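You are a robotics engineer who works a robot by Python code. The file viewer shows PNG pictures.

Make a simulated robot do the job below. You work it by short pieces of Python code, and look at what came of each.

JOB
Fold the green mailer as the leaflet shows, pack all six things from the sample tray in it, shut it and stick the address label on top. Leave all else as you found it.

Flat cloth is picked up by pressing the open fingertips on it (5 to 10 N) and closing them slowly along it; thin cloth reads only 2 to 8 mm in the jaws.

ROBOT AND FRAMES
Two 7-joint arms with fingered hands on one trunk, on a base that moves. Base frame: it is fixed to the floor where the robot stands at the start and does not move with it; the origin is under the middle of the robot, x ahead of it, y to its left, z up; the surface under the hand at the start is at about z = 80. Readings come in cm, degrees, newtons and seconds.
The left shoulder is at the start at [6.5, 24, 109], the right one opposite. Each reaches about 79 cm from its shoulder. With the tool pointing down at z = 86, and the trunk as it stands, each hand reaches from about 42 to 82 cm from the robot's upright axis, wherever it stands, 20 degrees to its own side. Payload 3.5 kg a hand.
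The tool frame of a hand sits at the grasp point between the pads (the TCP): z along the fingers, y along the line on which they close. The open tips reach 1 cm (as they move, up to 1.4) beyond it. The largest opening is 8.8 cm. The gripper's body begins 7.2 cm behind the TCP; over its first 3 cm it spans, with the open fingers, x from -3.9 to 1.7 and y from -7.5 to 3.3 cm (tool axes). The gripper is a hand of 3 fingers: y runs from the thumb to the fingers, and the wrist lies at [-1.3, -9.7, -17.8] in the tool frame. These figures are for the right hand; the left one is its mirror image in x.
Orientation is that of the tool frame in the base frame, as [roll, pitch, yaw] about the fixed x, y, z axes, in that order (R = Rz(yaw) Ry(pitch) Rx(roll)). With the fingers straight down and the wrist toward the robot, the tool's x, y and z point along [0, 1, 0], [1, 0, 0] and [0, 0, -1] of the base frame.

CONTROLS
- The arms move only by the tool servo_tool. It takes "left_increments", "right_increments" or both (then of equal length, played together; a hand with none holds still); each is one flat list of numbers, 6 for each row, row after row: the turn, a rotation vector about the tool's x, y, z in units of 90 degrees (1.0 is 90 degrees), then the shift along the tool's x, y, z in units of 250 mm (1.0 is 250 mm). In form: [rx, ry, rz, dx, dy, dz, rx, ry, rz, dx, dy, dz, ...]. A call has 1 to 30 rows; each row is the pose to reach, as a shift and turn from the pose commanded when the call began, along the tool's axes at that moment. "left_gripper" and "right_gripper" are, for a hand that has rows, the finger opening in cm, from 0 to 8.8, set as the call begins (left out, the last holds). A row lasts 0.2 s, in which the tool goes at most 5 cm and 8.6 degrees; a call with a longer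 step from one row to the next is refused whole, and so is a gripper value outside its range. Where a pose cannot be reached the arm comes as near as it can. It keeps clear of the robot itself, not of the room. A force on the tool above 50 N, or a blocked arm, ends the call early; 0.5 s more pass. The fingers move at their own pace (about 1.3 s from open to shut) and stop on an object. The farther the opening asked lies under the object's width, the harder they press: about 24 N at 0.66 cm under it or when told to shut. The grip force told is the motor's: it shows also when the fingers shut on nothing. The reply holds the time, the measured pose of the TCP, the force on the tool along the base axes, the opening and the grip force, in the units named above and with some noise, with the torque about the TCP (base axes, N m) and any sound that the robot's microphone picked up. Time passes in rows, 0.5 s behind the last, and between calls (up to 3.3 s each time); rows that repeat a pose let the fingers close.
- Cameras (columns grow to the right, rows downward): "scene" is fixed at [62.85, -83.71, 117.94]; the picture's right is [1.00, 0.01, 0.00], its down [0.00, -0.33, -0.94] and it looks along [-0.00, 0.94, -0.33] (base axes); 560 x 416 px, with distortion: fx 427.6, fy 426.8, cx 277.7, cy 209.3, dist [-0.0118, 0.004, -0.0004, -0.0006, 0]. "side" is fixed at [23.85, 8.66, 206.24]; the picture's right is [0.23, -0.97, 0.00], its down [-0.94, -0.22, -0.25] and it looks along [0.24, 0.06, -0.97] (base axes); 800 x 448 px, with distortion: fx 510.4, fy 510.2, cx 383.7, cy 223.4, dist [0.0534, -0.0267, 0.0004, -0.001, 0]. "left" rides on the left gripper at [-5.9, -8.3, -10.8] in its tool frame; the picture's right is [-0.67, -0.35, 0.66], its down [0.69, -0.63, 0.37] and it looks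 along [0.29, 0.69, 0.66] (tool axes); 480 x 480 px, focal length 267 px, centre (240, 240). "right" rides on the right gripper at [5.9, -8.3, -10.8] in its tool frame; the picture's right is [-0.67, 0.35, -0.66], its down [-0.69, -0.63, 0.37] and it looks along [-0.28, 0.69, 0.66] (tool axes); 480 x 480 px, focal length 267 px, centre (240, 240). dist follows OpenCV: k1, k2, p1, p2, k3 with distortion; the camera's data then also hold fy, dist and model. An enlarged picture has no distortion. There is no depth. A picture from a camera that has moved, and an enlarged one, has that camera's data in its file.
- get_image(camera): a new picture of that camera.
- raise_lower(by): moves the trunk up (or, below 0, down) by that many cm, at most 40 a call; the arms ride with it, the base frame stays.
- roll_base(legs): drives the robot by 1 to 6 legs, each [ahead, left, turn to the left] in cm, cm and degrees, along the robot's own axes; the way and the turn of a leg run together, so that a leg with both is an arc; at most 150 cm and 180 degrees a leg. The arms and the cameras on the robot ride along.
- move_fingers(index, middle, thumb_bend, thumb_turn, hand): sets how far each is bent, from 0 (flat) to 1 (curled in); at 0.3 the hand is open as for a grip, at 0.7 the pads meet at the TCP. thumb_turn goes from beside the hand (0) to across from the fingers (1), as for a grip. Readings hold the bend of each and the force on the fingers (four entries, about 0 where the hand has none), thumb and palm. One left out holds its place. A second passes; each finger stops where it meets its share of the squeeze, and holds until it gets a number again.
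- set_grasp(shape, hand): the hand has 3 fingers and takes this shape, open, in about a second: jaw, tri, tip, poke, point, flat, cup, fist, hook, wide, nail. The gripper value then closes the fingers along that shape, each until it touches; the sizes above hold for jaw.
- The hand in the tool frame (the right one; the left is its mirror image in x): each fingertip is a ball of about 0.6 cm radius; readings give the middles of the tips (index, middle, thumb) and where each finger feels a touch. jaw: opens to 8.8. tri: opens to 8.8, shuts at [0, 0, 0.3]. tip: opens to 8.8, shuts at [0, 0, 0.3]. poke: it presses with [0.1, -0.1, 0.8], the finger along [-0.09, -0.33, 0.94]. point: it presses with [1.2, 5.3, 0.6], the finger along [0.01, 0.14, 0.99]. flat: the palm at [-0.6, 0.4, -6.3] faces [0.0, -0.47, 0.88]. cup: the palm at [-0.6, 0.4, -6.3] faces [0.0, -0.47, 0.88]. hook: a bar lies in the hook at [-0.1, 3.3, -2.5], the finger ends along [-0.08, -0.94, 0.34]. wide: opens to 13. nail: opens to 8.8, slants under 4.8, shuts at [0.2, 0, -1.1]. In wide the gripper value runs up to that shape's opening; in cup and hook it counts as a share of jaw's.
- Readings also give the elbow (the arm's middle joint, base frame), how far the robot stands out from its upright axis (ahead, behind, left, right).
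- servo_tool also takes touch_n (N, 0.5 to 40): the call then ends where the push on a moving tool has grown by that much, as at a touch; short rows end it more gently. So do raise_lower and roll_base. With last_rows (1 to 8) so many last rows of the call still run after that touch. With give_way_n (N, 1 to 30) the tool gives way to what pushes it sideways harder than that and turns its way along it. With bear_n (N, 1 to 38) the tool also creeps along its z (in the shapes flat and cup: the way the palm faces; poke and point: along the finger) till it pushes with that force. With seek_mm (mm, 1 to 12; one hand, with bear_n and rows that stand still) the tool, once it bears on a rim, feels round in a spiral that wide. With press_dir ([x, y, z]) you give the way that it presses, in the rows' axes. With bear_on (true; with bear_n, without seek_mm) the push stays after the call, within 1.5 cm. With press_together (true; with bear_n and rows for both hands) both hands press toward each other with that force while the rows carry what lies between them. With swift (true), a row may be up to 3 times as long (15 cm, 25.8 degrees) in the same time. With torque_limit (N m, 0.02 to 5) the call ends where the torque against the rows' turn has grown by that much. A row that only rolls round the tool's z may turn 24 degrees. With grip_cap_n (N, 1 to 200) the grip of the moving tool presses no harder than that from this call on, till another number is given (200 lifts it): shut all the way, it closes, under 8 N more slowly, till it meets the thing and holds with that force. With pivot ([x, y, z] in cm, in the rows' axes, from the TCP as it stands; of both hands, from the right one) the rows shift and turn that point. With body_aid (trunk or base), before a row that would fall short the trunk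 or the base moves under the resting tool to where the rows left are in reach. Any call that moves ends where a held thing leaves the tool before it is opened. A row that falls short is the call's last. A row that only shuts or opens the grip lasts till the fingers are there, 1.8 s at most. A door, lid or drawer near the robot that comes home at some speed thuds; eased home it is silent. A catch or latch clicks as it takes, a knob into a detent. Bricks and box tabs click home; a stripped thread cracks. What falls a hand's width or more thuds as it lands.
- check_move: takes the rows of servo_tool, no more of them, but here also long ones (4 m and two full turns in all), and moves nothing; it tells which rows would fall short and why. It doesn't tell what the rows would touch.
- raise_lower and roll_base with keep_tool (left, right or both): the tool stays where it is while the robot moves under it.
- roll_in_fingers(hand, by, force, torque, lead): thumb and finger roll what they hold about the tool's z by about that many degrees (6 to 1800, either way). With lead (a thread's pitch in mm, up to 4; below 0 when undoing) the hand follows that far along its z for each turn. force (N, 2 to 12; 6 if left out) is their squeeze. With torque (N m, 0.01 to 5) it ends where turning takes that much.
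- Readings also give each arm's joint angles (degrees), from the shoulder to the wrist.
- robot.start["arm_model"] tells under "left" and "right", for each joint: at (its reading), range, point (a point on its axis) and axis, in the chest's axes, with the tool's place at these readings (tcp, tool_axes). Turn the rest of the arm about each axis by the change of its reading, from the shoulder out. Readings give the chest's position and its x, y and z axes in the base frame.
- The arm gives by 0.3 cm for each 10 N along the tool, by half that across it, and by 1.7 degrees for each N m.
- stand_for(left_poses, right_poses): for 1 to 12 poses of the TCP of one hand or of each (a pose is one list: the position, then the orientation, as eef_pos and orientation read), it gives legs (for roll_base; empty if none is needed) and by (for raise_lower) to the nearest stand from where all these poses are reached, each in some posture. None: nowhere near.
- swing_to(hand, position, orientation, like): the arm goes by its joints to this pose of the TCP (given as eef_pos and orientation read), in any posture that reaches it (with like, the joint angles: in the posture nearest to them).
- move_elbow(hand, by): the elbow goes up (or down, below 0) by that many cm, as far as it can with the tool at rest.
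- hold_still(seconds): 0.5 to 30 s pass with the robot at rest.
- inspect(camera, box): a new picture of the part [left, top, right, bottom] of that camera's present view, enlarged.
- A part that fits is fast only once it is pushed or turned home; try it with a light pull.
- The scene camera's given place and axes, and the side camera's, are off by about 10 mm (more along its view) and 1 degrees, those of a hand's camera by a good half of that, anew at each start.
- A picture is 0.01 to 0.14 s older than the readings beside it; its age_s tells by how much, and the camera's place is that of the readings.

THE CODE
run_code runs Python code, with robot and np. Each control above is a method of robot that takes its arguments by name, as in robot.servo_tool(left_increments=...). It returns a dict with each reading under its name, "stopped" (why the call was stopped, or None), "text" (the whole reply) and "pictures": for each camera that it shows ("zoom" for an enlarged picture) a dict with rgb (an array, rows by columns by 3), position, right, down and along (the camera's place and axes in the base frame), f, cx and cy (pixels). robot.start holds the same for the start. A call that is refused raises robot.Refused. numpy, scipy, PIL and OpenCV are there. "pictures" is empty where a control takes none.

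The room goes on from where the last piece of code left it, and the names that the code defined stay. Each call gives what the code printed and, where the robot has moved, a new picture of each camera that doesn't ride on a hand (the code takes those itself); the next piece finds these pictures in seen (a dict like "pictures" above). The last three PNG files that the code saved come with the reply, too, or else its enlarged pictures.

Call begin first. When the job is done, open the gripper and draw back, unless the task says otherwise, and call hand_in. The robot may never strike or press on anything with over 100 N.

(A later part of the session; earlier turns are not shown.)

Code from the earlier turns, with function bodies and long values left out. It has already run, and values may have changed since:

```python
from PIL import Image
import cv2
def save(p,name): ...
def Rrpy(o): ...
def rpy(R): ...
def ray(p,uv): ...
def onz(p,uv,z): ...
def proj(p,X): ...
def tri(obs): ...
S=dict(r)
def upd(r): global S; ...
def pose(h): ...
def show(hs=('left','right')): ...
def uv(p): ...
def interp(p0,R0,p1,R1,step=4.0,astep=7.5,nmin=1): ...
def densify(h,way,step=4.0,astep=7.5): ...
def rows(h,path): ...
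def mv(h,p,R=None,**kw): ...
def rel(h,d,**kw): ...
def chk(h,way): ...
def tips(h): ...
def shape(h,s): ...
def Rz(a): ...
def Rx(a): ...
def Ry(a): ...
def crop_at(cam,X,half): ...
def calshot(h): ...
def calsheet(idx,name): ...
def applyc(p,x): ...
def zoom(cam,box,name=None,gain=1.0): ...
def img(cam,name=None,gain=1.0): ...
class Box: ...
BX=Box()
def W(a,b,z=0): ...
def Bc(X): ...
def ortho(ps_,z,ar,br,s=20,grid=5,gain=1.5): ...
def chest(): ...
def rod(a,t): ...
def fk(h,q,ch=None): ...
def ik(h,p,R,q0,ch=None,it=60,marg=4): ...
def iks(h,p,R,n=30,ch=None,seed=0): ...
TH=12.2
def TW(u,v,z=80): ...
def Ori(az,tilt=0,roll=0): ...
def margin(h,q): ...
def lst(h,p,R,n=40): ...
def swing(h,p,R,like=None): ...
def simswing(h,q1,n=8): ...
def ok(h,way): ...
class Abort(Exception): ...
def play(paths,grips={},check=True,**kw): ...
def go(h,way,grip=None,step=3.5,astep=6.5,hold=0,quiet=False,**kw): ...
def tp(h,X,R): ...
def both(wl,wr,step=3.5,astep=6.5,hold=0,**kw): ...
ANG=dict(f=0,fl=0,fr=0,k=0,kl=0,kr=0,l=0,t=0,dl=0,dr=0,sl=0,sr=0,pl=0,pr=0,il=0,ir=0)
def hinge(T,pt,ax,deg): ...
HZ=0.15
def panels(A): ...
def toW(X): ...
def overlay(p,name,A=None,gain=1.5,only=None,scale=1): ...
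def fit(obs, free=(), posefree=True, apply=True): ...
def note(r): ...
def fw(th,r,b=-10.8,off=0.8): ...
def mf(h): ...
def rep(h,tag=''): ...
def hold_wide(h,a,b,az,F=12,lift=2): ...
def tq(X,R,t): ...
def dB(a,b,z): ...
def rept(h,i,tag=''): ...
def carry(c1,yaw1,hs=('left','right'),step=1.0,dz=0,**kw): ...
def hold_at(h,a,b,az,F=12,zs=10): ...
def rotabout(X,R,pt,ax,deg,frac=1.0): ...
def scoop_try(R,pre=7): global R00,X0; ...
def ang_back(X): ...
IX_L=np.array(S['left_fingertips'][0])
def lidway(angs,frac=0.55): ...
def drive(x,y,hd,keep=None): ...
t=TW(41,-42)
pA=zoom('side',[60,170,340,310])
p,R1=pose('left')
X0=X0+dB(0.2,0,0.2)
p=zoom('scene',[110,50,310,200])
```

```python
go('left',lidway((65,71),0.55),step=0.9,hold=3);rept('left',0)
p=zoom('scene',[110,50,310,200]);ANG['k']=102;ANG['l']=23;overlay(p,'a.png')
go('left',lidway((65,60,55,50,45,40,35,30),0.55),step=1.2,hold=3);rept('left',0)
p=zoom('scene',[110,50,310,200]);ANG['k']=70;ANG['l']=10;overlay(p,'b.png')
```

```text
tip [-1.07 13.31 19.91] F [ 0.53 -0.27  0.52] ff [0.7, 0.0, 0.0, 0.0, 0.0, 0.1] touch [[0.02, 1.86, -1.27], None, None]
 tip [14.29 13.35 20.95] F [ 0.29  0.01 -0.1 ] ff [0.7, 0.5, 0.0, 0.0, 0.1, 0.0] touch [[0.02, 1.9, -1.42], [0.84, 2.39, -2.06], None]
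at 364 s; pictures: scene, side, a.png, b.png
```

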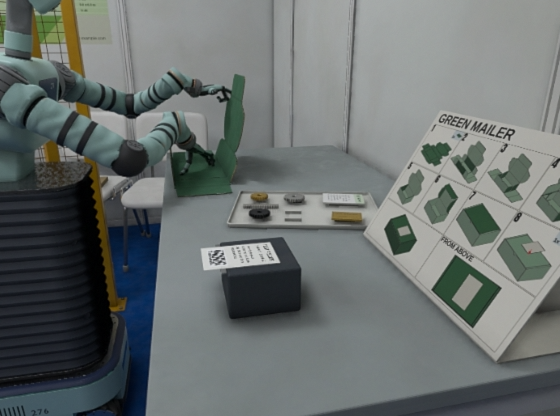

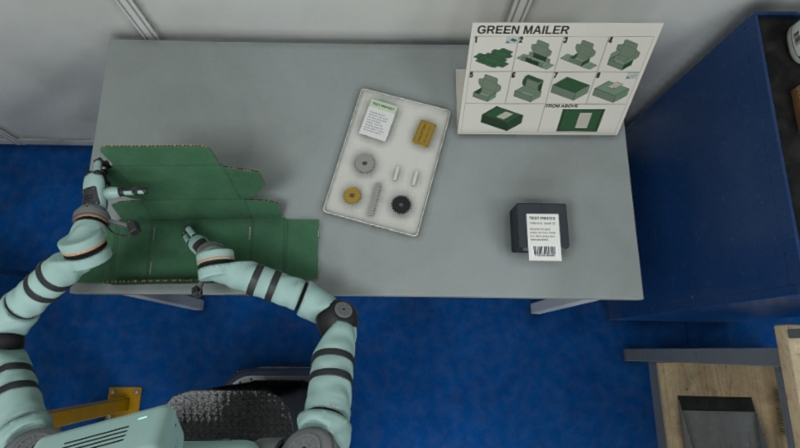

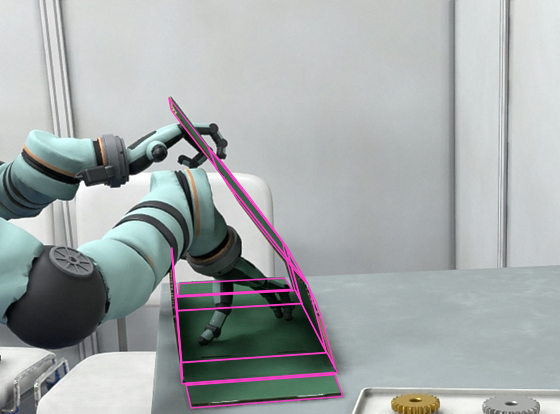

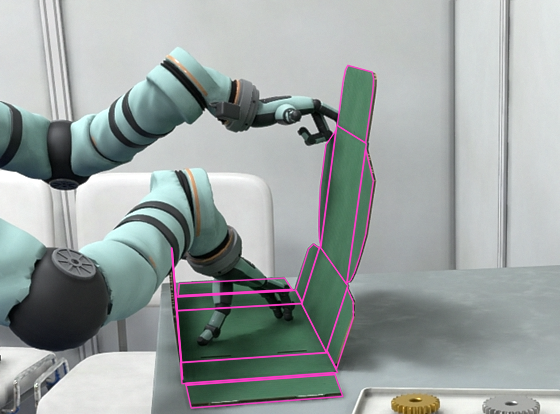

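```python
p,R1=pose('left')
go('left',[(p+dB(0.7,1.0,2.8),R1),(p+dB(0,9,4),R1)],step=1.2);rept('left',0)
p=zoom('scene',[110,50,310,200]);overlay(p,'a.png')
def caps(a,b,ra,rb=None,n=None):
    a=np.array(a,float);b=np.array(b,float);rb=ra if rb is None else rb
    n=n or max(2,int(np.linalg.norm(b-a)/(0.7*min(ra,rb)))+1)
    return [(a+(b-a)*s,ra+(rb-ra)*s) for s in np.linspace(0,1,n)]
def handmodel(h,sh,g=8.8):
    M={}
    def chain(n,pts,rs):
        o=[]
        for i in range(len(pts)-1): o+=caps(pts[i],pts[i+1],rs[i],rs[i+1])
        M[n]=o
    MI=(0.6,3.0,-6.6);MM=(-1.5,2.6,-7.0);TB=(0.3,-2.8,-7.7)
    midcurl=[MM,(-0.9,2.3,-2.4),(-0.8,-0.1,-2.5),(-0.75,-0.6,-4.2)]
    if sh=='point':
        M['tip']=[(np.array([1.17,5.4,0.0]),0.62)]
        chain('index',[MI,(0.95,4.6,-3.4),(1.1,5.2,-1.3)],[.85,.8,.72])
        chain('middle',midcurl,[.85,.75,.72,.6])
        chain('thumb',[TB,(1.3,-1.3,-4.8),(1.45,0.6,-2.3),(1.6,2.8,-2.25)],[1.4,1.0,.75,.6])
    elif sh=='poke':
        M['tip']=[(np.array([0.1,0.45,0.35]),0.62)]
        chain('index',[MI,(0.3,2.3,-2.9),(0.15,1.0,-0.9)],[.85,.8,.72])
        chain('middle',midcurl,[.85,.75,.72,.6])
        chain('thumb',[TB,(0.6,-3.5,-4.3),(0.8,-1.6,-2.2),(1.0,0.1,-3.3)],[1.4,1.0,.75,.6])
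    else:
        y=g/2+0.6;s=g/8.8;z=0.3-max(0,g-8.8)*0.35
        fi=lambda x,x0,Mc:[Mc,((x+x0)/2,2.5+2.5*min(s,1.2),-3.0+min(0,z)*0.6),(x,y+0.5-0.25*s,z-1.3),(x,y,z)]
        if sh=='nail':
            z=-1.05
            chain('index',[MI,(0.3,y+2.3,-3.9),(0.1,y+1.2,-1.8),(0.1,y,z)],[.85,.8,.72,.62]);chain('middle',midcurl,[.85,.75,.72,.6])
            chain('thumb',[TB,(0.2,-y-1.6,-4.6),(0.1,-y-2.1,-1.6),(0.1,-y,z)],[1.4,1.0,.75,.62])
        else:
            chain('index',fi(0.5,0.6,MI),[.85,.8,.72,.62])
            chain('middle',midcurl if sh=='tip' else fi(-0.9,-1.5,MM),[.85,.8,.72,.62])
            chain('thumb',[TB,(0.1,-2.6-0.22*y,-4.4),(0,-y-1.0+1.5*min(s,1.3),z-1.5),(0,-y,z-0.1)],[1.4,1.0,.75,.62])
    M['palm']=caps((-0.2,1.6,-7.6),(-0.8,-4,-10.6),1.5,1.9)+caps((-1.4,1.4,-7.8),(-2.0,-4,-10.6),1.3,1.7)
    M['flange']=[(np.array([-1.26,-6.1,-13.0])+2.3*(np.cos(t)*np.array([1,0,0])+np.sin(t)*np.array([0,.8,-.6])),1.5) for t in np.linspace(0,6.28,12,endpoint=False)]
    M['wrist']=caps((-1.26,-8,-15.6),(-1.26,-10.2,-18.5),3.6,5.0,3)
    M['cam']=[(np.array([6.2,-9.0,-11.4]),1.7)]+caps((6.2,-9.0,-11.6),(1.5,-6.8,-13),0.7)
    sg=np.array([1 if h=='right' else -1,1,1])
    return {k:(np.array([c*sg for c,r in v]),np.array([r for c,r in v])) for k,v in M.items()}
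def pdist(C,V):
    n=np.cross(V[1]-V[0],V[2]-V[0]);n/=np.linalg.norm(n)
    d=(C-V[0])@n;ins=np.ones(len(C),bool);best=np.full(len(C),1e9)
    for i in range(len(V)):
        a=V[i];e=V[(i+1)%len(V)]-a
        ins&=(np.cross(e,C-a)@n)>=0
        t=np.clip((C-a)@e/(e@e),0,1);best=np.minimum(best,np.linalg.norm(C-a-t[:,None]*e,axis=1))
    return np.where(ins,np.abs(d),best)
def body(h,p,R,sh,g=8.8):
    return {k:((p+C@R.T-BX.c)@Rz(BX.yaw),r) for k,(C,r) in handmodel(h,sh,g).items()}
def clear(h,p,R,sh,g=8.8,A=None,lim=0.8,skip=(),other=None):
    P=panels({**ANG,**(A or {})});out=[];B=body(h,p,R,sh,g)
    for k,(C,r) in B.items():
        for n,V in P.items():
            if n.startswith('T_') or (k,n) in skip: continue
            d=(pdist(C,V)-r-0.12).min()
            if d<lim: out.append((round(float(d),1),k,n))
        d=(C[:,2]-r).min()
        if d<lim-0.3: out.append((round(float(d),1),k,'table'))
        if other is not None:
            for k2,(C2,r2) in other.items():
                d=(np.linalg.norm(C[:,None]-C2[None],axis=2)-r[:,None]-r2[None]).min()
                if d<lim+1: out.append((round(float(d),1),k,'O:'+k2))
    return sorted(out)
def drawhand(im,p,h,ps_,sh,g=8.8):
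    for k,(C,r) in body(h,*ps_,sh,g).items():
        X=toW(C);u=proj(p,X)
        for x,q,rr in zip(X,u,r): cv2.circle(im,(int(q[0]),int(q[1])),int(rr*p['f']/((x-p['position'])@p['along'])),(255,255,0),1)
    return im
shape('left','point')
p=zoom('scene',[110,50,310,200]);im=overlay(p,None)
drawhand(im,p,'right',pose('right'),'wide',13);drawhand(im,p,'left',pose('left'),'point');Image.fromarray(im).resize((1120,828)).save('b.png')
p=zoom('side',[30,150,300,330]);im=overlay(p,None)
drawhand(im,p,'right',pose('right'),'wide',13);drawhand(im,p,'left',pose('left'),'point');Image.fromarray(im).save('c.png')
```

```text
tip [14.13 22.12 25.16] F [ 0.12 -0.34 -0.5 ] ff [0.0, 0.1, 0.0, 0.1, 0.0, 0.0] touch None
at 368 s; pictures: scene, side, a.png, b.png, c.png
```

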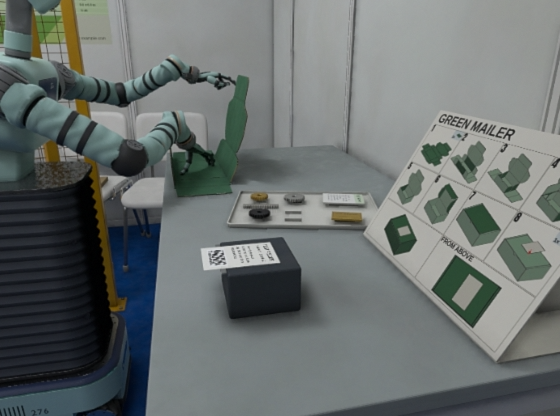

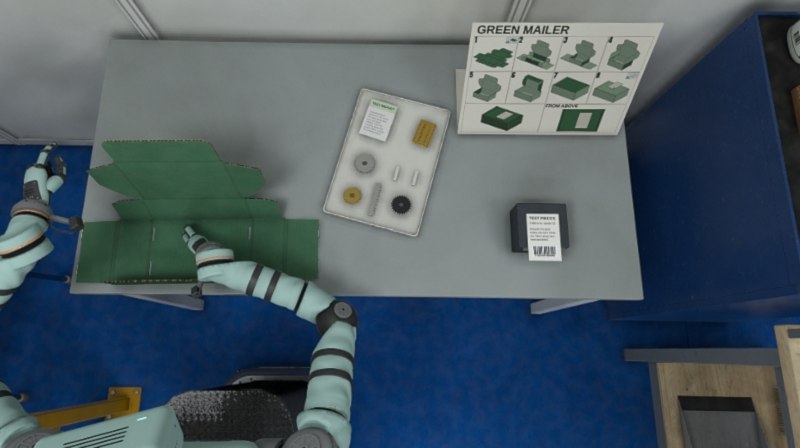

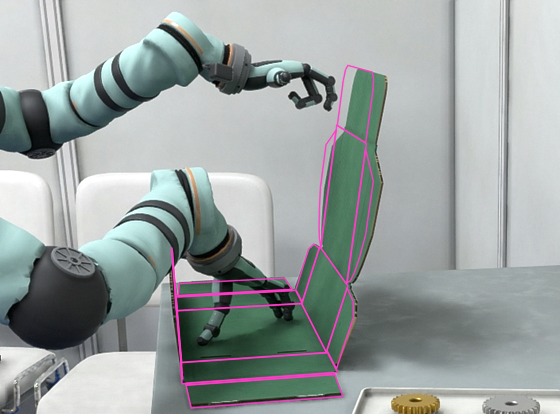

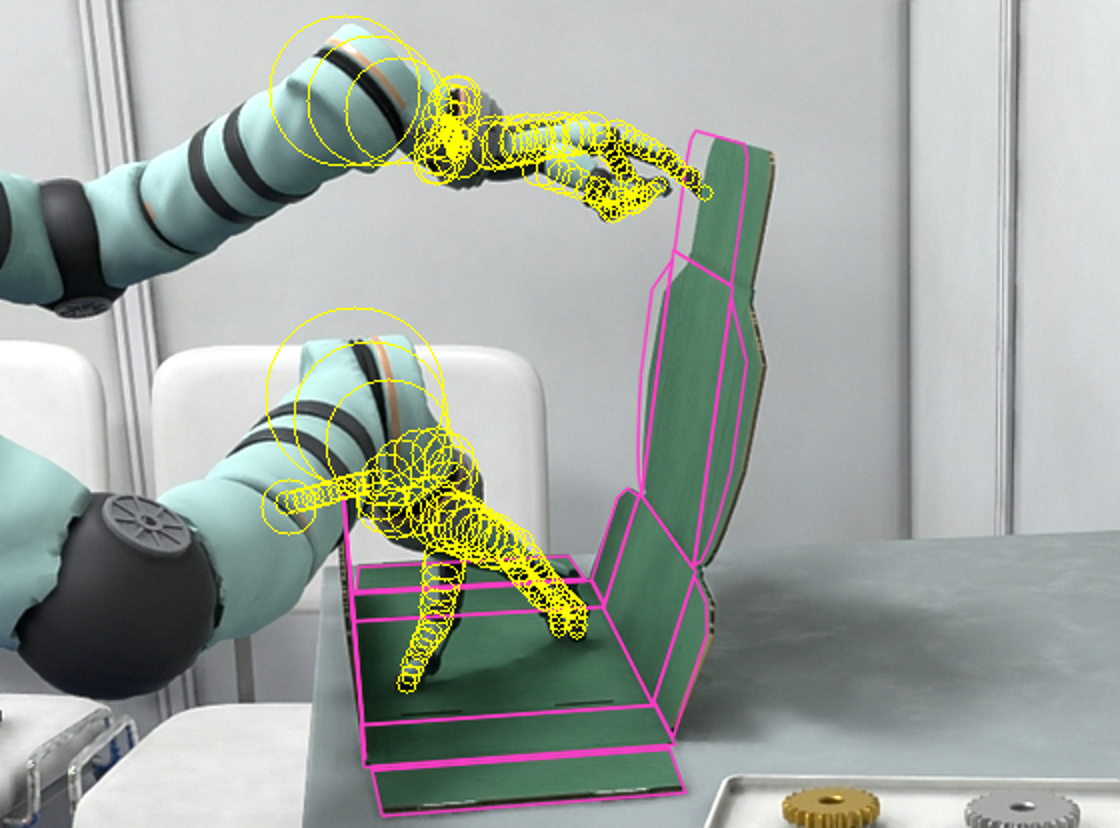

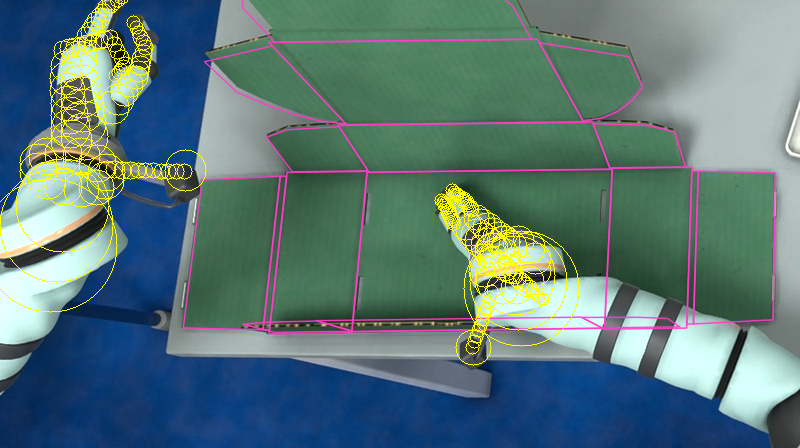

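```python
_hm=handmodel
def handmodel(h,sh,g=8.8):
    M=_hm(h,sh,g);sg=np.array([1 if h=='right' else -1,1,1])
    v=[(np.array([6.3,-9.5,-11.9]),1.9)]+caps((6.3,-9.6,-12.2),(1.5,-7.0,-13.4),0.7)
    M['cam']=(np.array([c*sg for c,r in v]),np.array([r for c,r in v]));return M
ANG['k']=68;ANG['l']=7
def lidpt(k,l,d=11,b=9,off=0.8):
    k_,t=np.radians(k),np.radians(k+l)
    return W(8.15+8.1*np.cos(k_)+d*np.cos(t)+off*np.sin(t),b,HZ+8.1*np.sin(k_)+d*np.sin(t)-off*np.cos(t))
seq=[(68,7),(77,11),(86,15),(95,19),(104,21),(113,21),(122,22),(132,22)]
def lidpose(k,l,off=0.8,b=9): return tp('left',lidpt(k,l,off=off,b=b),Ori(-103+(k-68)*0.2,-30+(k-68)*0.33))
RH=Ori(30,-0.5);PH=W(0,-25.3,0.9)
for k,l in seq:
    A=dict(k=k,l=l)
    print(k,clear('left',*lidpose(k,l),'point',A=A),clear('right',PH,RH,'jaw',A=A,lim=1.5,skip=[(a,b) for a in('index','middle','thumb') for b in ('ir','pr','sr')]))
print(robot.stand_for(left_poses=[[float(x) for x in np.concatenate([q[0],rpy(q[1])])] for q in [lidpose(68,7,3,22),lidpose(68,7,3),lidpose(104,21),lidpose(132,22)]],right_poses=[[float(x) for x in np.concatenate([PH,rpy(RH)])]])['text'])
```

```text
68 [(-0.1, 'index', 'dl'), (-0.1, 'index', 'l'), (0.0, 'tip', 'l'), (0.2, 'thumb', 'dl'), (0.6, 'thumb', 'l')] [(0.0, 'index', 'table'), (0.0, 'middle', 'table'), (0.0, 'thumb', 'table')]
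77 [(0.0, 'tip', 'l'), (0.1, 'index', 'l'), (0.2, 'thumb', 'dl'), (0.4, 'index', 'dl'), (0.7, 'thumb', 'l')] [(0.0, 'index', 'table'), (0.0, 'middle', 'table'), (0.0, 'thumb', 'table')]
86 [(0.0, 'tip', 'l'), (0.3, 'index', 'l'), (0.3, 'thumb', 'dl'), (0.7, 'thumb', 'l')] [(0.0, 'index', 'table'), (0.0, 'middle', 'table'), (0.0, 'thumb', 'table')]
95 [(0.0, 'tip', 'l'), (0.5, 'index', 'l'), (0.5, 'thumb', 'dl')] [(0.0, 'index', 'table'), (0.0, 'middle', 'table'), (0.0, 'thumb', 'table')]
104 [(0.0, 'tip', 'l'), (0.5, 'thumb', 'dl'), (0.7, 'index', 'l')] [(0.0, 'index', 'table'), (0.0, 'middle', 'table'), (0.0, 'thumb', 'table')]
113 [(0.1, 'tip', 'l'), (0.7, 'thumb', 'dl')] [(0.0, 'index', 'table'), (0.0, 'middle', 'table'), (0.0, 'thumb', 'table')]
122 [(0.1, 'tip', 'l')] [(0.0, 'index', 'table'), (0.0, 'middle', 'table'), (0.0, 'thumb', 'table')]
132 [(0.1, 'tip', 'l')] [(0.0, 'index', 'table'), (0.0, 'middle', 'table'), (0.0, 'thumb', 'table'), (1.5, 'index', 'kr')]
legs: [[15.0, 15.0, 0.0]]
by: -10.0
at 368 s; pictures: scene, side
```

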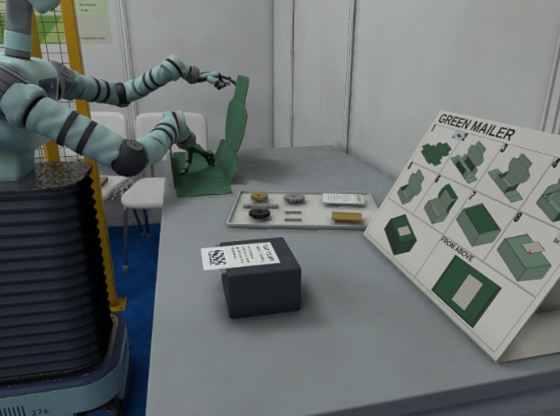

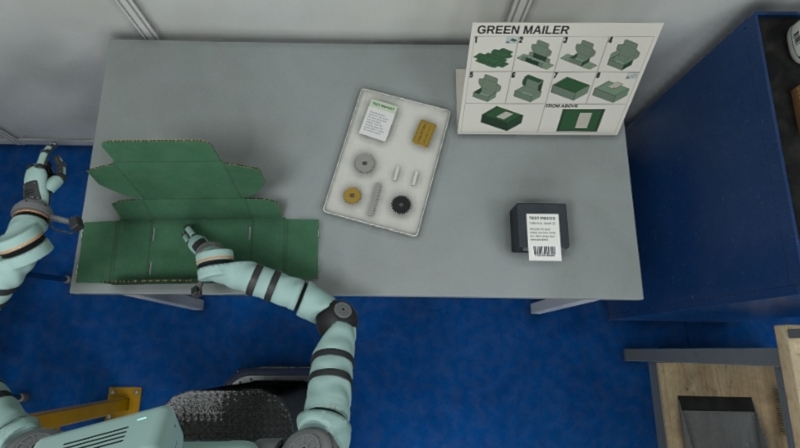

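```python
def chest_at(u,v,hd=TH,dz=0):
    X,Y,H=S['robot x, y, heading'];t,R=chest();Q=Rz(hd-H);c=TW(u,v,0)
    return Q@(t-np.array([X,Y,0]))+c+[0,0,dz],Q@R
def reach(h,poses,ch=None,q0=None):
    q=np.array(S[h+'_joint angles'] if q0 is None else q0)
    for p,R in poses:
        q,e=ik(h,p,R,q,ch,it=100);pts=fk(h,q,ch)[2]
        print(h,'err %.1f'%e,q.round(),'elb',uv(pts[3]).round(),pts[3][2].round(),'sh-wr %.0f'%np.linalg.norm(pts[5]-pts[1]))
def lidpose(k,l,off=0.8,b=-9,d=11): return tp('right',lidpt(k,l,off=off,b=b,d=d),Ori(104-(k-68)*0.2,-30+(k-68)*0.33))
RH=Ori(-25,-0.5);PH=W(0,25.3,0.9)
ch=chest_at(43,-31)
reach('right',[(W(0,-20,15),Ori(60,-10)),(W(12,-30,18),Ori(90,-30)),lidpose(68,7,3,-21),lidpose(68,7,3),lidpose(104,21),lidpose(132,22)],ch)
reach('left',[(PH+[0,0,10],RH),(PH,RH)],ch)
```

```text
right err 0.0 [ 58.  57. -33. 132.  94. -80.  39.] elb [87. -2.] 100.0 sh-wr 29
right err 0.0 [ 60.  52. -21.  80. 151. -96. -33.] elb [85. -1.] 99.0 sh-wr 49
right err 0.0 [  87.   28.  -28.   20.  160. -128.  -47.] elb [71.  8.] 106.0 sh-wr 59
right err 0.0 [  90.   18.  -31.   22.  151. -111.  -51.] elb [65.  8.] 106.0 sh-wr 59
right err 0.0 [ 67.  44. -38. 106. 126. -79. -13.] elb [81.  2.] 99.0 sh-wr 40
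right err 0.0 [ 63.  50. -46. 127. 106. -73.   8.] elb [84.  1.] 99.0 sh-wr 32
left err 0.0 [-18.  89.  27. 124. 102. -60.  22.] elb [-11. -25.] 109.0 sh-wr 33
left err 0.0 [ -8.  85.   2. 121.  84. -46.  20.] elb [-11. -24.] 106.0 sh-wr 34
at 368 s; pictures: none, as the robot has not moved
```

```python
p,R1=pose('right')
go('right',[(p+[0,0,12],R1),(W(2,-26,16),Ori(70,-10))])
shape('right','point')
mv('left',W(3,25.3,14),Ori(-25,-5))
shape('left','jaw')
t=TW(45,-29);drive(t[0],t[1],TH,keep='both');show()
def hold_jaw(h,a,b,az,F=12,zs=5):
    R=Ori(az,-1)
    go(h,[(W(a,b,zs),R),(W(a,b,1.5),R)],grip=8.8)
    go(h,[pose(h)],hold=12,bear_n=F,bear_on=True,quiet=True)
    print('hold',[Bc(x) for x in tips(h)],S[h+'_finger forces'],S[h+'_grip_width'])
shape('left','wide')
hold_at('left',0,25,-18,F=20,zs=5)
print(clear('left',*pose('left'),'wide',13,A=dict(k=132,l=22),lim=1.5))
pA=zoom('side',[60,170,340,310]);overlay(pA,'b.png');show()
```

```text
OFF right 0.58 0.6
[1.66, 35.66, 12.5] None
left p [34.44, 83.75, 94.02] o [175.1, -0.1, 78.8] F [0.6, -0.3, -0.8] w 8.52 ff [0.0, 0.0, 0.1, 0.0, 0.1, 0.0] elb [-1.2, 85.61, 125.76]
right p [45.33, 33.62, 95.53] o [170.5, -0.3, 173.4] F [0.2, 0.3, 0.3] w 0.03 ff [0.1, 0.0, 0.1, 0.0, 0.0, 0.0] elb [37.29, -3.66, 99.02]
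hold [array([ 6.5 , 22.25,  0.92]), array([ 7.05, 23.56,  0.86]), array([-6.73, 27.16,  0.72])] [0.0, 9.8, 0.1, 0.0, 8.6, 0.1]
[(-0.2, 'thumb', 'il'), (-0.0, 'index', 'il'), (0.0, 'middle', 'il'), (0.1, 'thumb', 'table'), (0.3, 'index', 'table'), (0.3, 'middle', 'table'), (0.4, 'index', 'pl'), (1.0, 'index', 'sl'), (1.4, 'index', 'kl')]
left p [31.53, 82.66, 79.57] o [178.8, -0.4, 85.4] F [-1.1, 3.9, 18.8] w 12.99 ff [0.0, 9.8, 0.1, 0.0, 8.6, 0.1] elb [10.28, 85.65, 123.68]
right p [45.34, 33.57, 95.58] o [170.4, -0.3, 173.4] F [-0.1, -0.1, -0.2] w 0.03 ff [0.1, 0.0, 0.0, 0.0, 0.0, 0.0] elb [37.04, -3.45, 98.82]
at 385 s; pictures: scene, side, b.png
```

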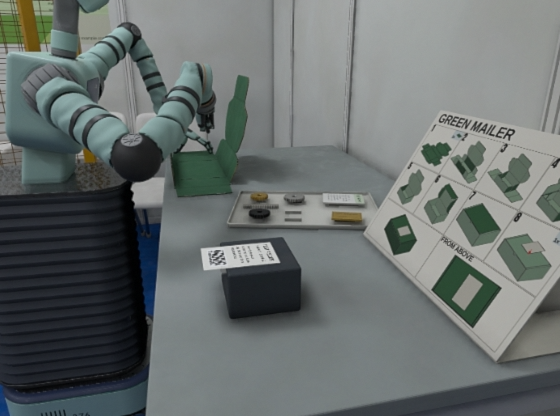

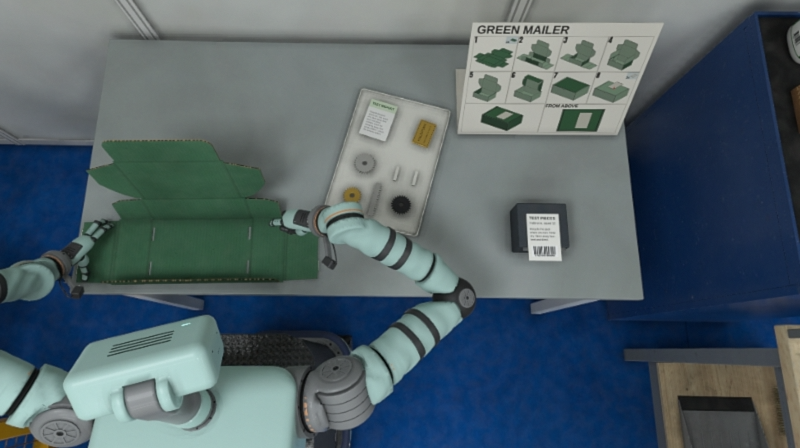

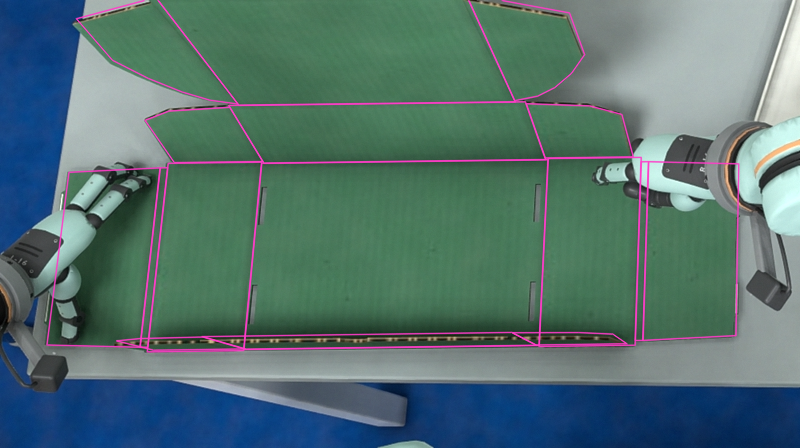

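```python
print(S['left_joint angles'])
way=[tp('right',W(5,-24,17),Ori(85,-20)),tp('right',W(13,-23.5,18),Ori(95,-30)),lidpose(68,7,2.5,-21),lidpose(68,7,2.5,-9)]
def pathclear(h,way,sh,g=8.8,lim=0.6,step=1.5,**kw):
    worst={}
    for i,(p,R) in enumerate(densify(h,way,step,5)):
        for d,k,n in clear(h,p,R,sh,g,lim=lim,**kw):
            if d<worst.get((k,n),(9,0))[0]: worst[(k,n)]=(d,i)
    print('pathclear',worst);return worst
pathclear('right',way,'point')
go('right',way)
for k,l in seq:
    go('right',[lidpose(k,l)],step=0.8,hold=2);rept('right',0,k)
    if np.linalg.norm(mf('right'))>6: break
p=zoom('scene',[110,50,310,200]);overlay(p,'a.png',A={**ANG,'k':132,'l':22})
pA=zoom('side',[60,170,340,310]);overlay(pA,'b.png',A={**ANG,'k':132,'l':22});show()
```

```text
[-36.3, 134.3, -5.5, 122.1, 126.1, 21.2, -24.2]
pathclear {}
68 tip [14.89 -9.16 18.06] F [-0.05  0.26  0.53] ff [0.0, 0.0, 0.0, 0.0, 0.1, 0.0] touch None
77 tip [11.15 -8.93 19.03] F [ 0.36 -0.17 -0.09] ff [0.2, 0.0, 0.1, 0.0, 0.0, 0.1] touch None
86 tip [ 7.46 -9.23 19.08] F [ 0.47  0.07 -0.23] ff [0.6, 0.1, 0.0, 0.0, 0.0, 0.1] touch [[1.63, 5.52, 0.33], None, None]
95 tip [ 3.71 -8.92 18.54] F [ 0.29 -0.14  0.02] ff [0.6, 0.1, 0.0, 0.1, 0.1, 0.0] touch [[1.64, 5.57, 0.43], None, None]
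104 tip [ 0.44 -8.95 17.62] F [-0.04  0.4   0.79] ff [0.7, 0.1, 0.0, 0.0, 0.0, 0.0] touch [[1.52, 5.52, 0.37], None, None]
113 tip [-2.17 -9.33 16.02] F [0.67 0.02 0.58] ff [0.9, 0.0, 0.0, 0.0, 0.0, 0.0] touch [[1.57, 5.51, 0.41], None, None]
122 tip [-4.69 -8.87 14.08] F [ 0.57 -0.47  0.52] ff [1.0, 0.0, 0.0, 0.1, 0.0, 0.0] touch [[1.62, 5.5, 0.36], None, None]
132 tip [-6.7  -9.3  11.87] F [0.55 0.32 1.01] ff [1.0, 0.0, 0.0, 0.0, 0.1, 0.0] touch [[1.5, 5.3, 0.61], None, None]
left p [31.67, 82.71, 79.65] o [178.8, -0.4, 85.6] F [-0.5, 2.3, 19.6] w 12.96 ff [0.0, 11.0, 0.0, 0.1, 9.6, 0.0] elb [10.55, 85.63, 123.58]
right p [35.58, 43.14, 91.03] o [171.3, -0.1, -165.2] F [0.7, 0.1, 0.4] w 0.01 ff [1.0, 0.0, 0.0, 0.0, 0.1, 0.0] elb [39.53, 6.46, 93.35]
at 402 s; pictures: scene, side, a.png, b.png
```

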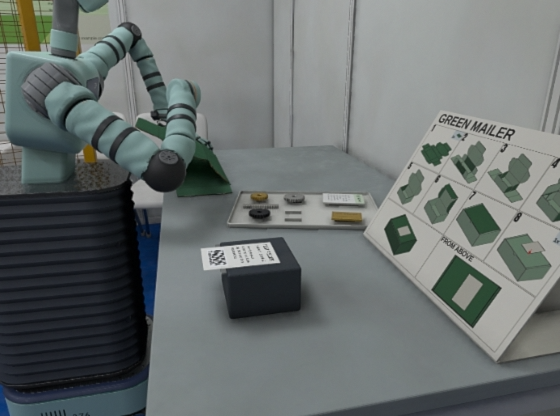

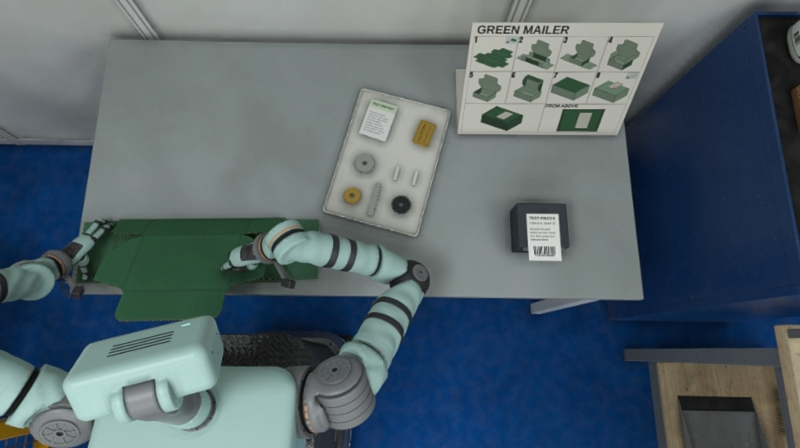

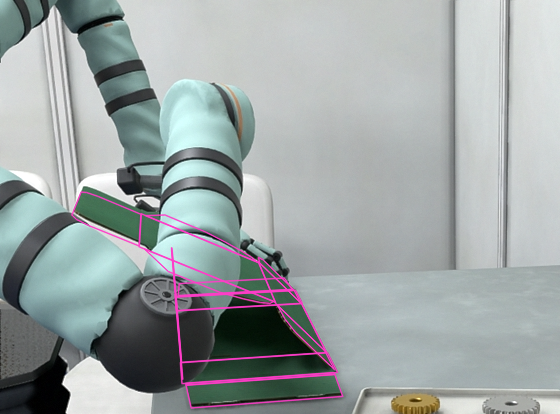

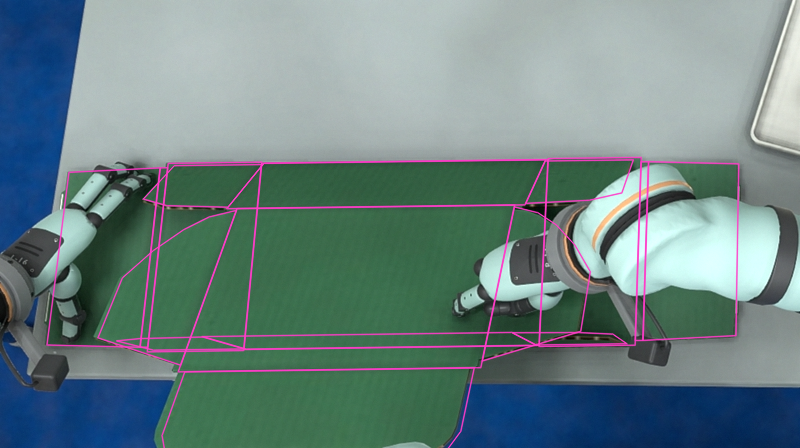

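```python
go('right',[lidpose(k,l) for k,l in seq[::-1][1:-1]]+[lidpose(72,8)],step=1.5,hold=3);rept('right',0)
go('right',[lidpose(72,8,1.5,-22),tp('right',W(10,-28,20),Ori(90,-25))])
p=zoom('scene',[110,50,310,200]);ANG['k']=90;ANG['l']=8;overlay(p,'a.png')
pA=zoom('side',[60,170,340,310]);overlay(pA,'b.png')
```

```text
tip [13.19 -9.27 18.57] F [ 0.16 -0.16 -0.09] ff [0.1, 0.1, 0.0, 0.0, 0.1, 0.0] touch None
at 410 s; pictures: scene, side, a.png, b.png
```

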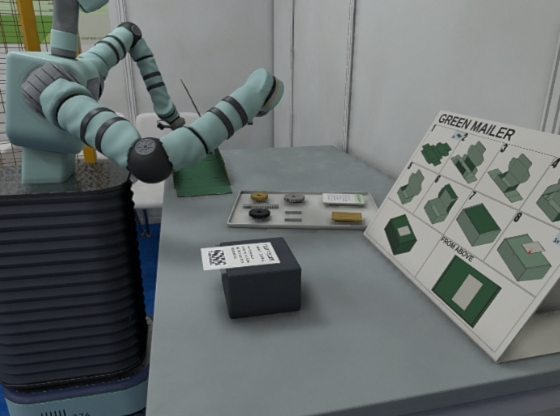

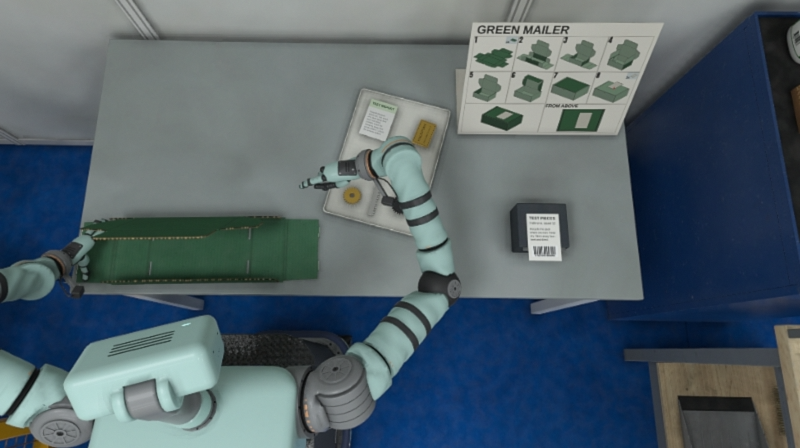

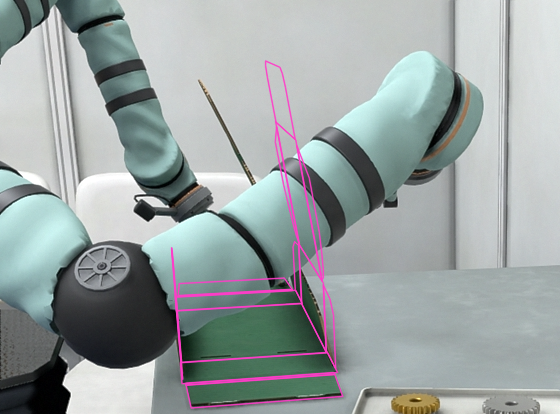

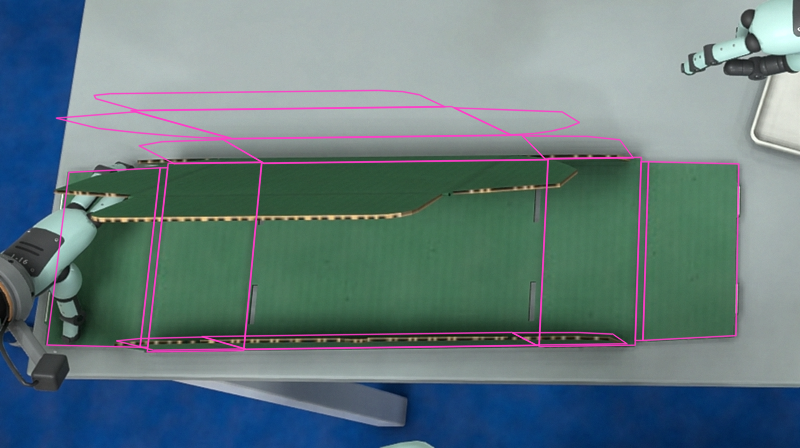

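```python
fit([(pA,'dr',5,(562,185)),(pA,'dl',5,(58,189)),(pA,'kr',3,(620,157)),(pA,'kl',3,(150,161)),(pA,'t',4,(402,215))],['k','l'],posefree=False)
mv('right',*tp('right',W(-4,-24,26),Ori(60,-25)))
upd(robot.hold_still(seconds=15))
p=zoom('scene',[110,50,310,200]);overlay(p,'a.png')
pA=zoom('side',[60,170,340,310]);overlay(pA,'b.png')
```

```text
d [ 0. -0. -0.] {'k': np.float64(102.6), 'l': np.float64(11.8)} res cm [ 0.02 -0.07 -0.16  0.13 -2.88 -0.13  0.98 -0.02 -1.58  0.09]
box [37.46 58.44 80.  ] 13.68 uv [30.32 10.77]
Traceback (most recent call last):
  File "code67", line 3, in <module>
    mv('right',*tp('right',W(-4,-24,26),Ori(60,-25)))
    ~~^^^^^^^^^^^^^^^^^^^^^^^^^^^^^^^^^^^^^^^^^^^^^^^
  File "code8", line 47, in mv
    def mv(h,p,R=None,**kw): return go(h,[(p,R)],**kw)
                                    ~~^^^^^^^^^^^^^^^^
  File "code22", line 20, in go
    r=play({h:path},{h:grip},**kw)
  File "code22", line 9, in play
    if 'fall short' in t: raise Abort('of %d: '%len(idx)+t.split('fingertips')[0])
                          ^^^^^^^^^^^^^^^^^^^^^^^^^^^^^^^^^^^^^^^^^^^^^^^^^^^^^^^^
Abort: of 6: right hand would fall short: row 6 (row 6: joint 4 at its end (1 is at the shoulder); short by 1.2 cm and 2.0 degrees; another posture of the arm reaches the last pose; with body_aid the robot looks for a place from which the rows are in reach)
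right
at 410 s; pictures: scene, side
```

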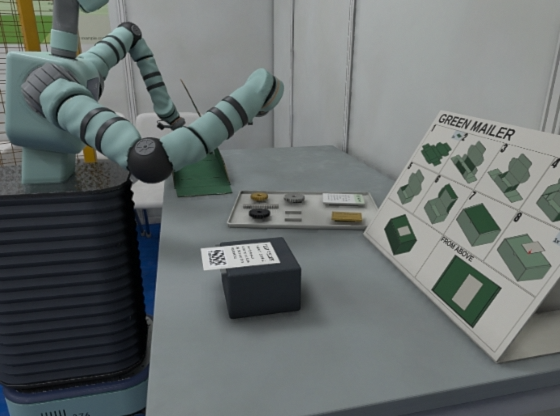

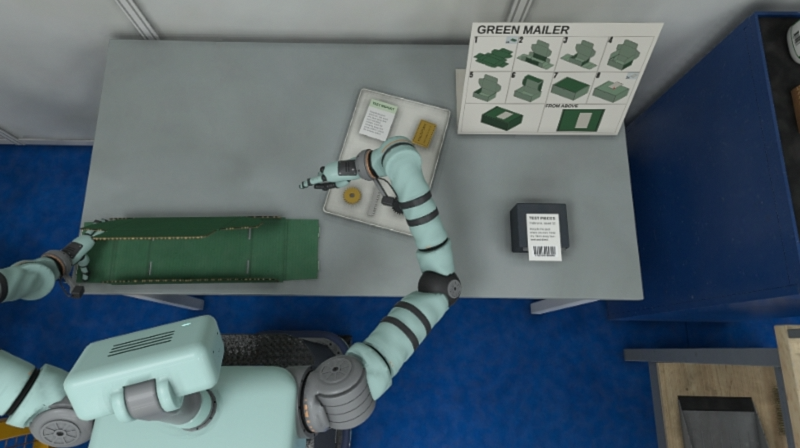

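```python
rel('left',[0,0,4]);
p,R1=pose('left');go('left',[(p+dB(0,3,9),R1)])
t=TW(45,-42);drive(t[0],t[1],TH)
show();print(S['left_joint angles'],S['right_joint angles'])
pt=TW(4,6,97);R=Ori(-25,-10)
q,e=ik('left',pt,R,[40,50,-20,90,100,-90,20]);print(q,e)
simswing('left',q)
p=zoom('scene',[110,50,310,200]);overlay(p,'a.png')
```

```text
OFF left 0.84 0.6
[-11.39, 32.85, 12.3] None
left p [17.98, 83.19, 91.95] o [179.3, -0.1, 85.5] F [-1.0, 1.4, -0.4] w 12.9 ff [0.0, 0.1, 0.0, 0.0, 0.0, 0.1] elb [-15.23, 81.74, 126.64]
right p [43.43, 26.94, 97.58] o [155.0, 0.2, -166.5] F [0.0, 1.0, 0.4] w 8.07 ff [0.0, 0.0, 0.1, 0.1, 0.0, 0.0] elb [26.3, -3.26, 97.65]
[38.7, 131.3, -56.0, 126.7, 131.4, -16.8, -14.6] [53.9, 50.5, -12.5, 89.4, 145.0, -101.7, -22.1]
[ 10.98  74.74  21.21 110.85 107.56 -78.98  17.89] 0.008698813097636936
tcp [ 2. -3.] 92.0 elb [ -3. -36.] 127.0
tcp [ 6. -1.] 92.0 elb [ -5. -33.] 124.0
tcp [9. 1.] 92.0 elb [ -7. -31.] 121.0
tcp [12.  2.] 93.0 elb [ -8. -30.] 117.0
tcp [12.  4.] 94.0 elb [ -8. -29.] 113.0
tcp [11.  5.] 95.0 elb [ -9. -29.] 110.0
tcp [8. 6.] 96.0 elb [ -9. -30.] 106.0
tcp [4. 6.] 97.0 elb [ -8. -31.] 102.0
at 414 s; pictures: scene, side, a.png
```

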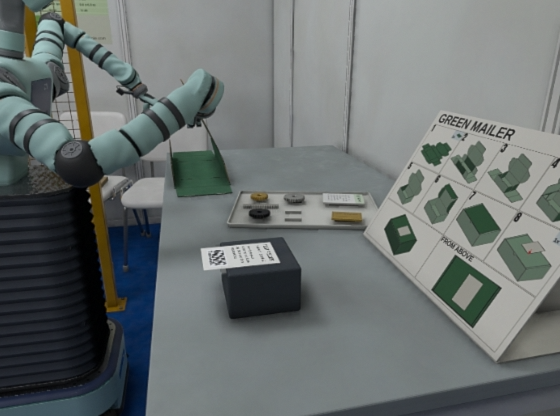

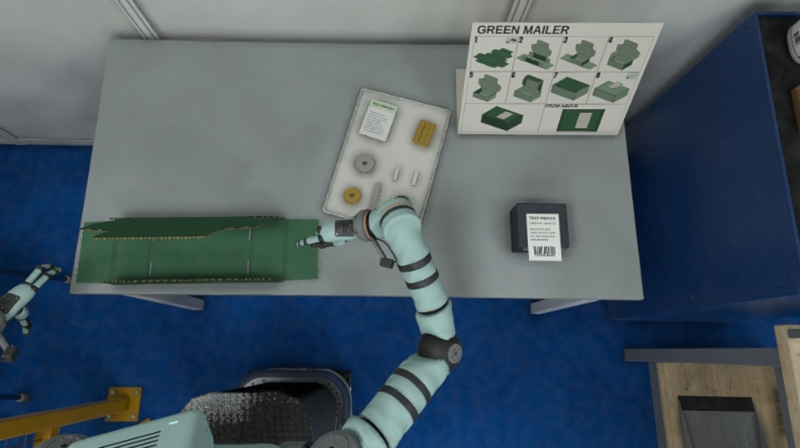

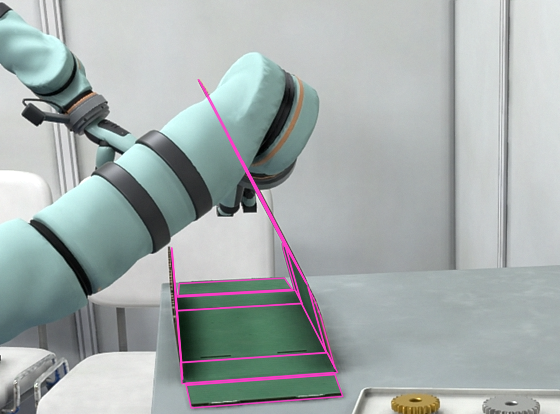

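```python
rel('left',[0,0,6])
t=TW(55,-42);drive(t[0],t[1],TH)
pt=TW(18,2,101);R=Ori(-20,-10)
q,e=ik('left',pt,R,[40,45,-10,100,95,-100,20]);print(q,e)
simswing('left',q)
swing('left',pt,R,q);show()
```

```text
[-8.74, 23.14, 12.6] None
[ 13.13  68.76  31.05 125.4  108.59 -98.31  41.44] 0.005111694889833513
tcp [13. -3.] 98.0 elb [  8. -38.] 128.0
tcp [18. -2.] 97.0 elb [  6. -35.] 125.0
tcp [22. -1.] 96.0 elb [  4. -31.] 122.0
tcp [25. -1.] 97.0 elb [  3. -29.] 118.0
tcp [27.  0.] 98.0 elb [  2. -28.] 114.0
tcp [26.  1.] 99.0 elb [  2. -28.] 109.0
tcp [23.  2.] 100.0 elb [  2. -28.] 104.0
tcp [18.  2.] 101.0 elb [  3. -30.] 99.0
None [2.4, 79.6, 34.1, 125.5, 108.0, -83.0, 38.3]
left p [26.3, 68.8, 100.93] o [170.0, 0.3, 83.9] F [0.4, -0.1, 0.0] w 12.9 ff [0.0, 0.0, 0.0, 0.0, 0.0, 0.0] elb [-11.34, 77.76, 104.7]
right p [45.82, 17.14, 97.59] o [154.8, 0.1, -166.5] F [0.5, -0.1, -0.1] w 8.07 ff [0.0, 0.0, 0.0, 0.0, 0.0, 0.0] elb [28.87, -12.85, 97.43]
at 419 s; pictures: scene, side
```

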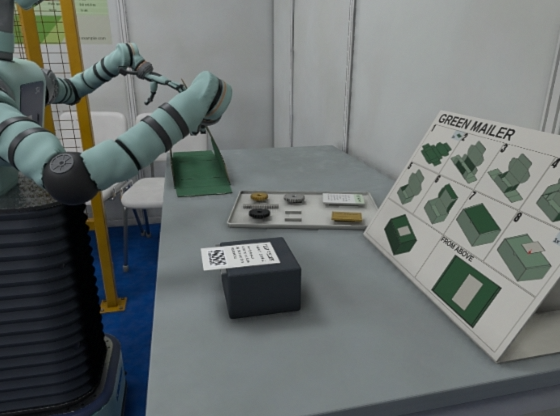

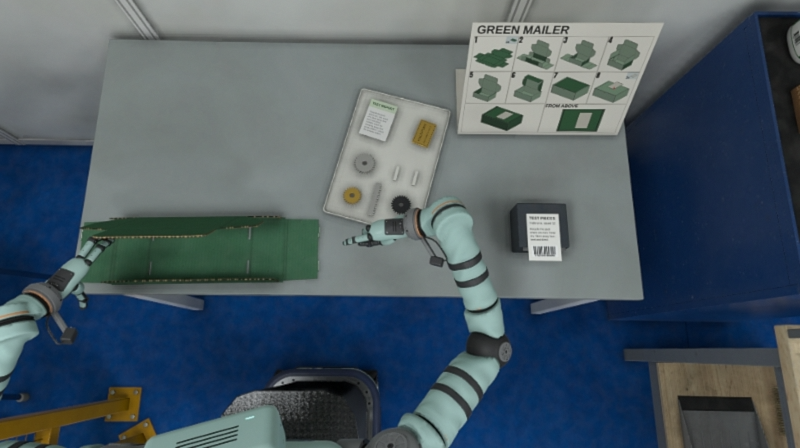

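```python
t=TW(46,-42);
mv('left',W(-10,8,18),Ori(-30,-5))
drive(t[0],t[1],TH,keep='left')
R=Ori(-35,-0.5)
pathclear('left',[(W(-1,3,14),R),(W(-1,3,1),R)],'wide',13,lim=1.0)
hold_at('left',-1,3,-35,F=14,zs=14)
def lidin(k,l,d=15,b=-5,off=0.8,az=25,tl=-50): return tp('right',lidpt(k,l,d=d,b=b,off=-off),Ori(az,tl))
way=[tp('right',W(-7,-22,21),Ori(60,-35)),lidin(102.6,12,off=4)]
OL=body('left',*pose('left'),'wide',13)
pathclear('right',way,'point',other=OL)
for k,l in ((102,12),(85,0),(70,-10),(55,-14)): print(clear('right',*lidin(k,l,tl=-50+(102-k)*0.6),'point',A=dict(k=k,l=l),other=OL))
print(ok('right',way+[lidin(k,l,tl=-50+(102-k)*0.6) for k,l in ((102,12),(85,0),(70,-10),(55,-14))]));show()
```

```text
[-10.81, 31.87, 12.5] None
pathclear {('middle', 'l'): (-0.9, 5), ('index', 'l'): (-1.0, 8), ('middle', 't'): (-0.5, 5), ('palm', 't'): (-1.4, 7), ('palm', 'l'): (-1.5, 7), ('index', 't'): (0.3, 6), ('flange', 't'): (-1.0, 7), ('wrist', 't'): (-0.0, 7), ('middle', 'k'): (0.1, 13), ('thumb', 'f'): (0.6, 12), ('index', 'k'): (0.9, 13)}
hold [array([ 4.88, -1.65,  0.9 ]), array([ 5.77, -0.57,  0.75]), array([-6.43,  6.87,  0.75])] [0.0, 7.7, 0.0, 0.0, 7.5, 0.0]
pathclear {}
[(0.0, 'tip', 'l'), (0.4, 'tip', 't'), (0.5, 'index', 'l'), (0.5, 'index', 't')]
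[(0.0, 'tip', 'l'), (0.4, 'tip', 't')]
[(0.0, 'tip', 'l'), (0.4, 'tip', 't')]
[(0.1, 'tip', 'l'), (0.4, 'tip', 't')]
True
left p [36.19, 60.98, 79.57] o [179.0, 0.0, 68.9] F [-2.0, 2.7, 14.9] w 12.98 ff [0.0, 7.7, 0.0, 0.0, 7.5, 0.0] elb [3.08, 81.36, 94.46]
right p [43.68, 25.92, 97.6] o [154.9, 0.1, -166.4] F [-0.1, 0.3, 0.7] w 8.07 ff [0.0, 0.1, 0.1, 0.0, 0.0, 0.0] elb [26.53, -3.46, 97.54]
at 428 s; pictures: scene, side
```

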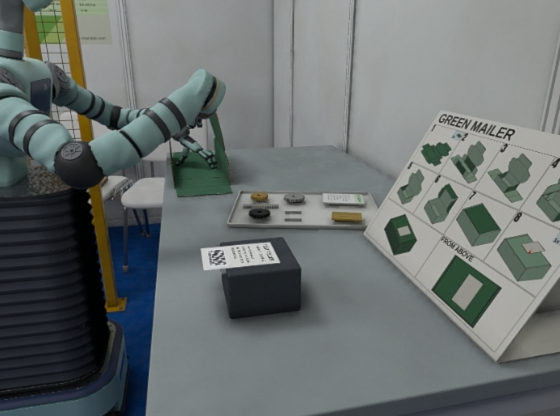

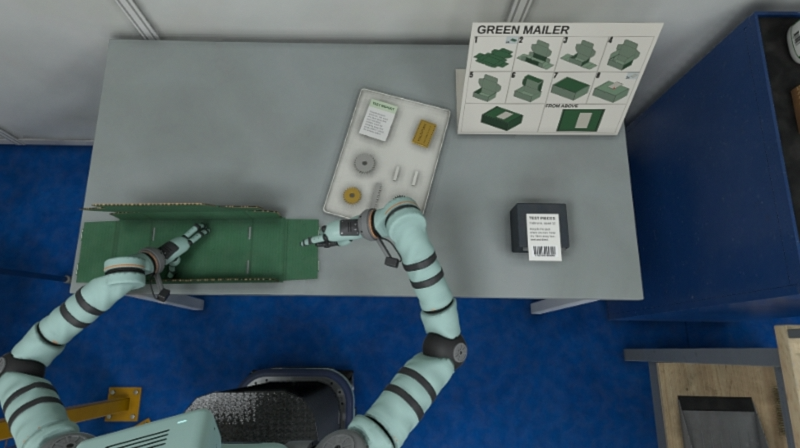

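```python
def safe(h,way,sh,g=8.8,tol=0.0,**kw):
    w=pathclear(h,way,sh,g,**kw)
    if any(d<tol for d,i in w.values()): raise Abort('clearance')
pA=zoom('side',[60,170,340,310]);overlay(pA,'b.png')
safe('right',way,'point',other=OL);go('right',way)
p=zoom('scene',[110,50,310,200]);overlay(p,'a.png')
```

```text
pathclear {}
at 431 s; pictures: scene, side, b.png, a.png
```

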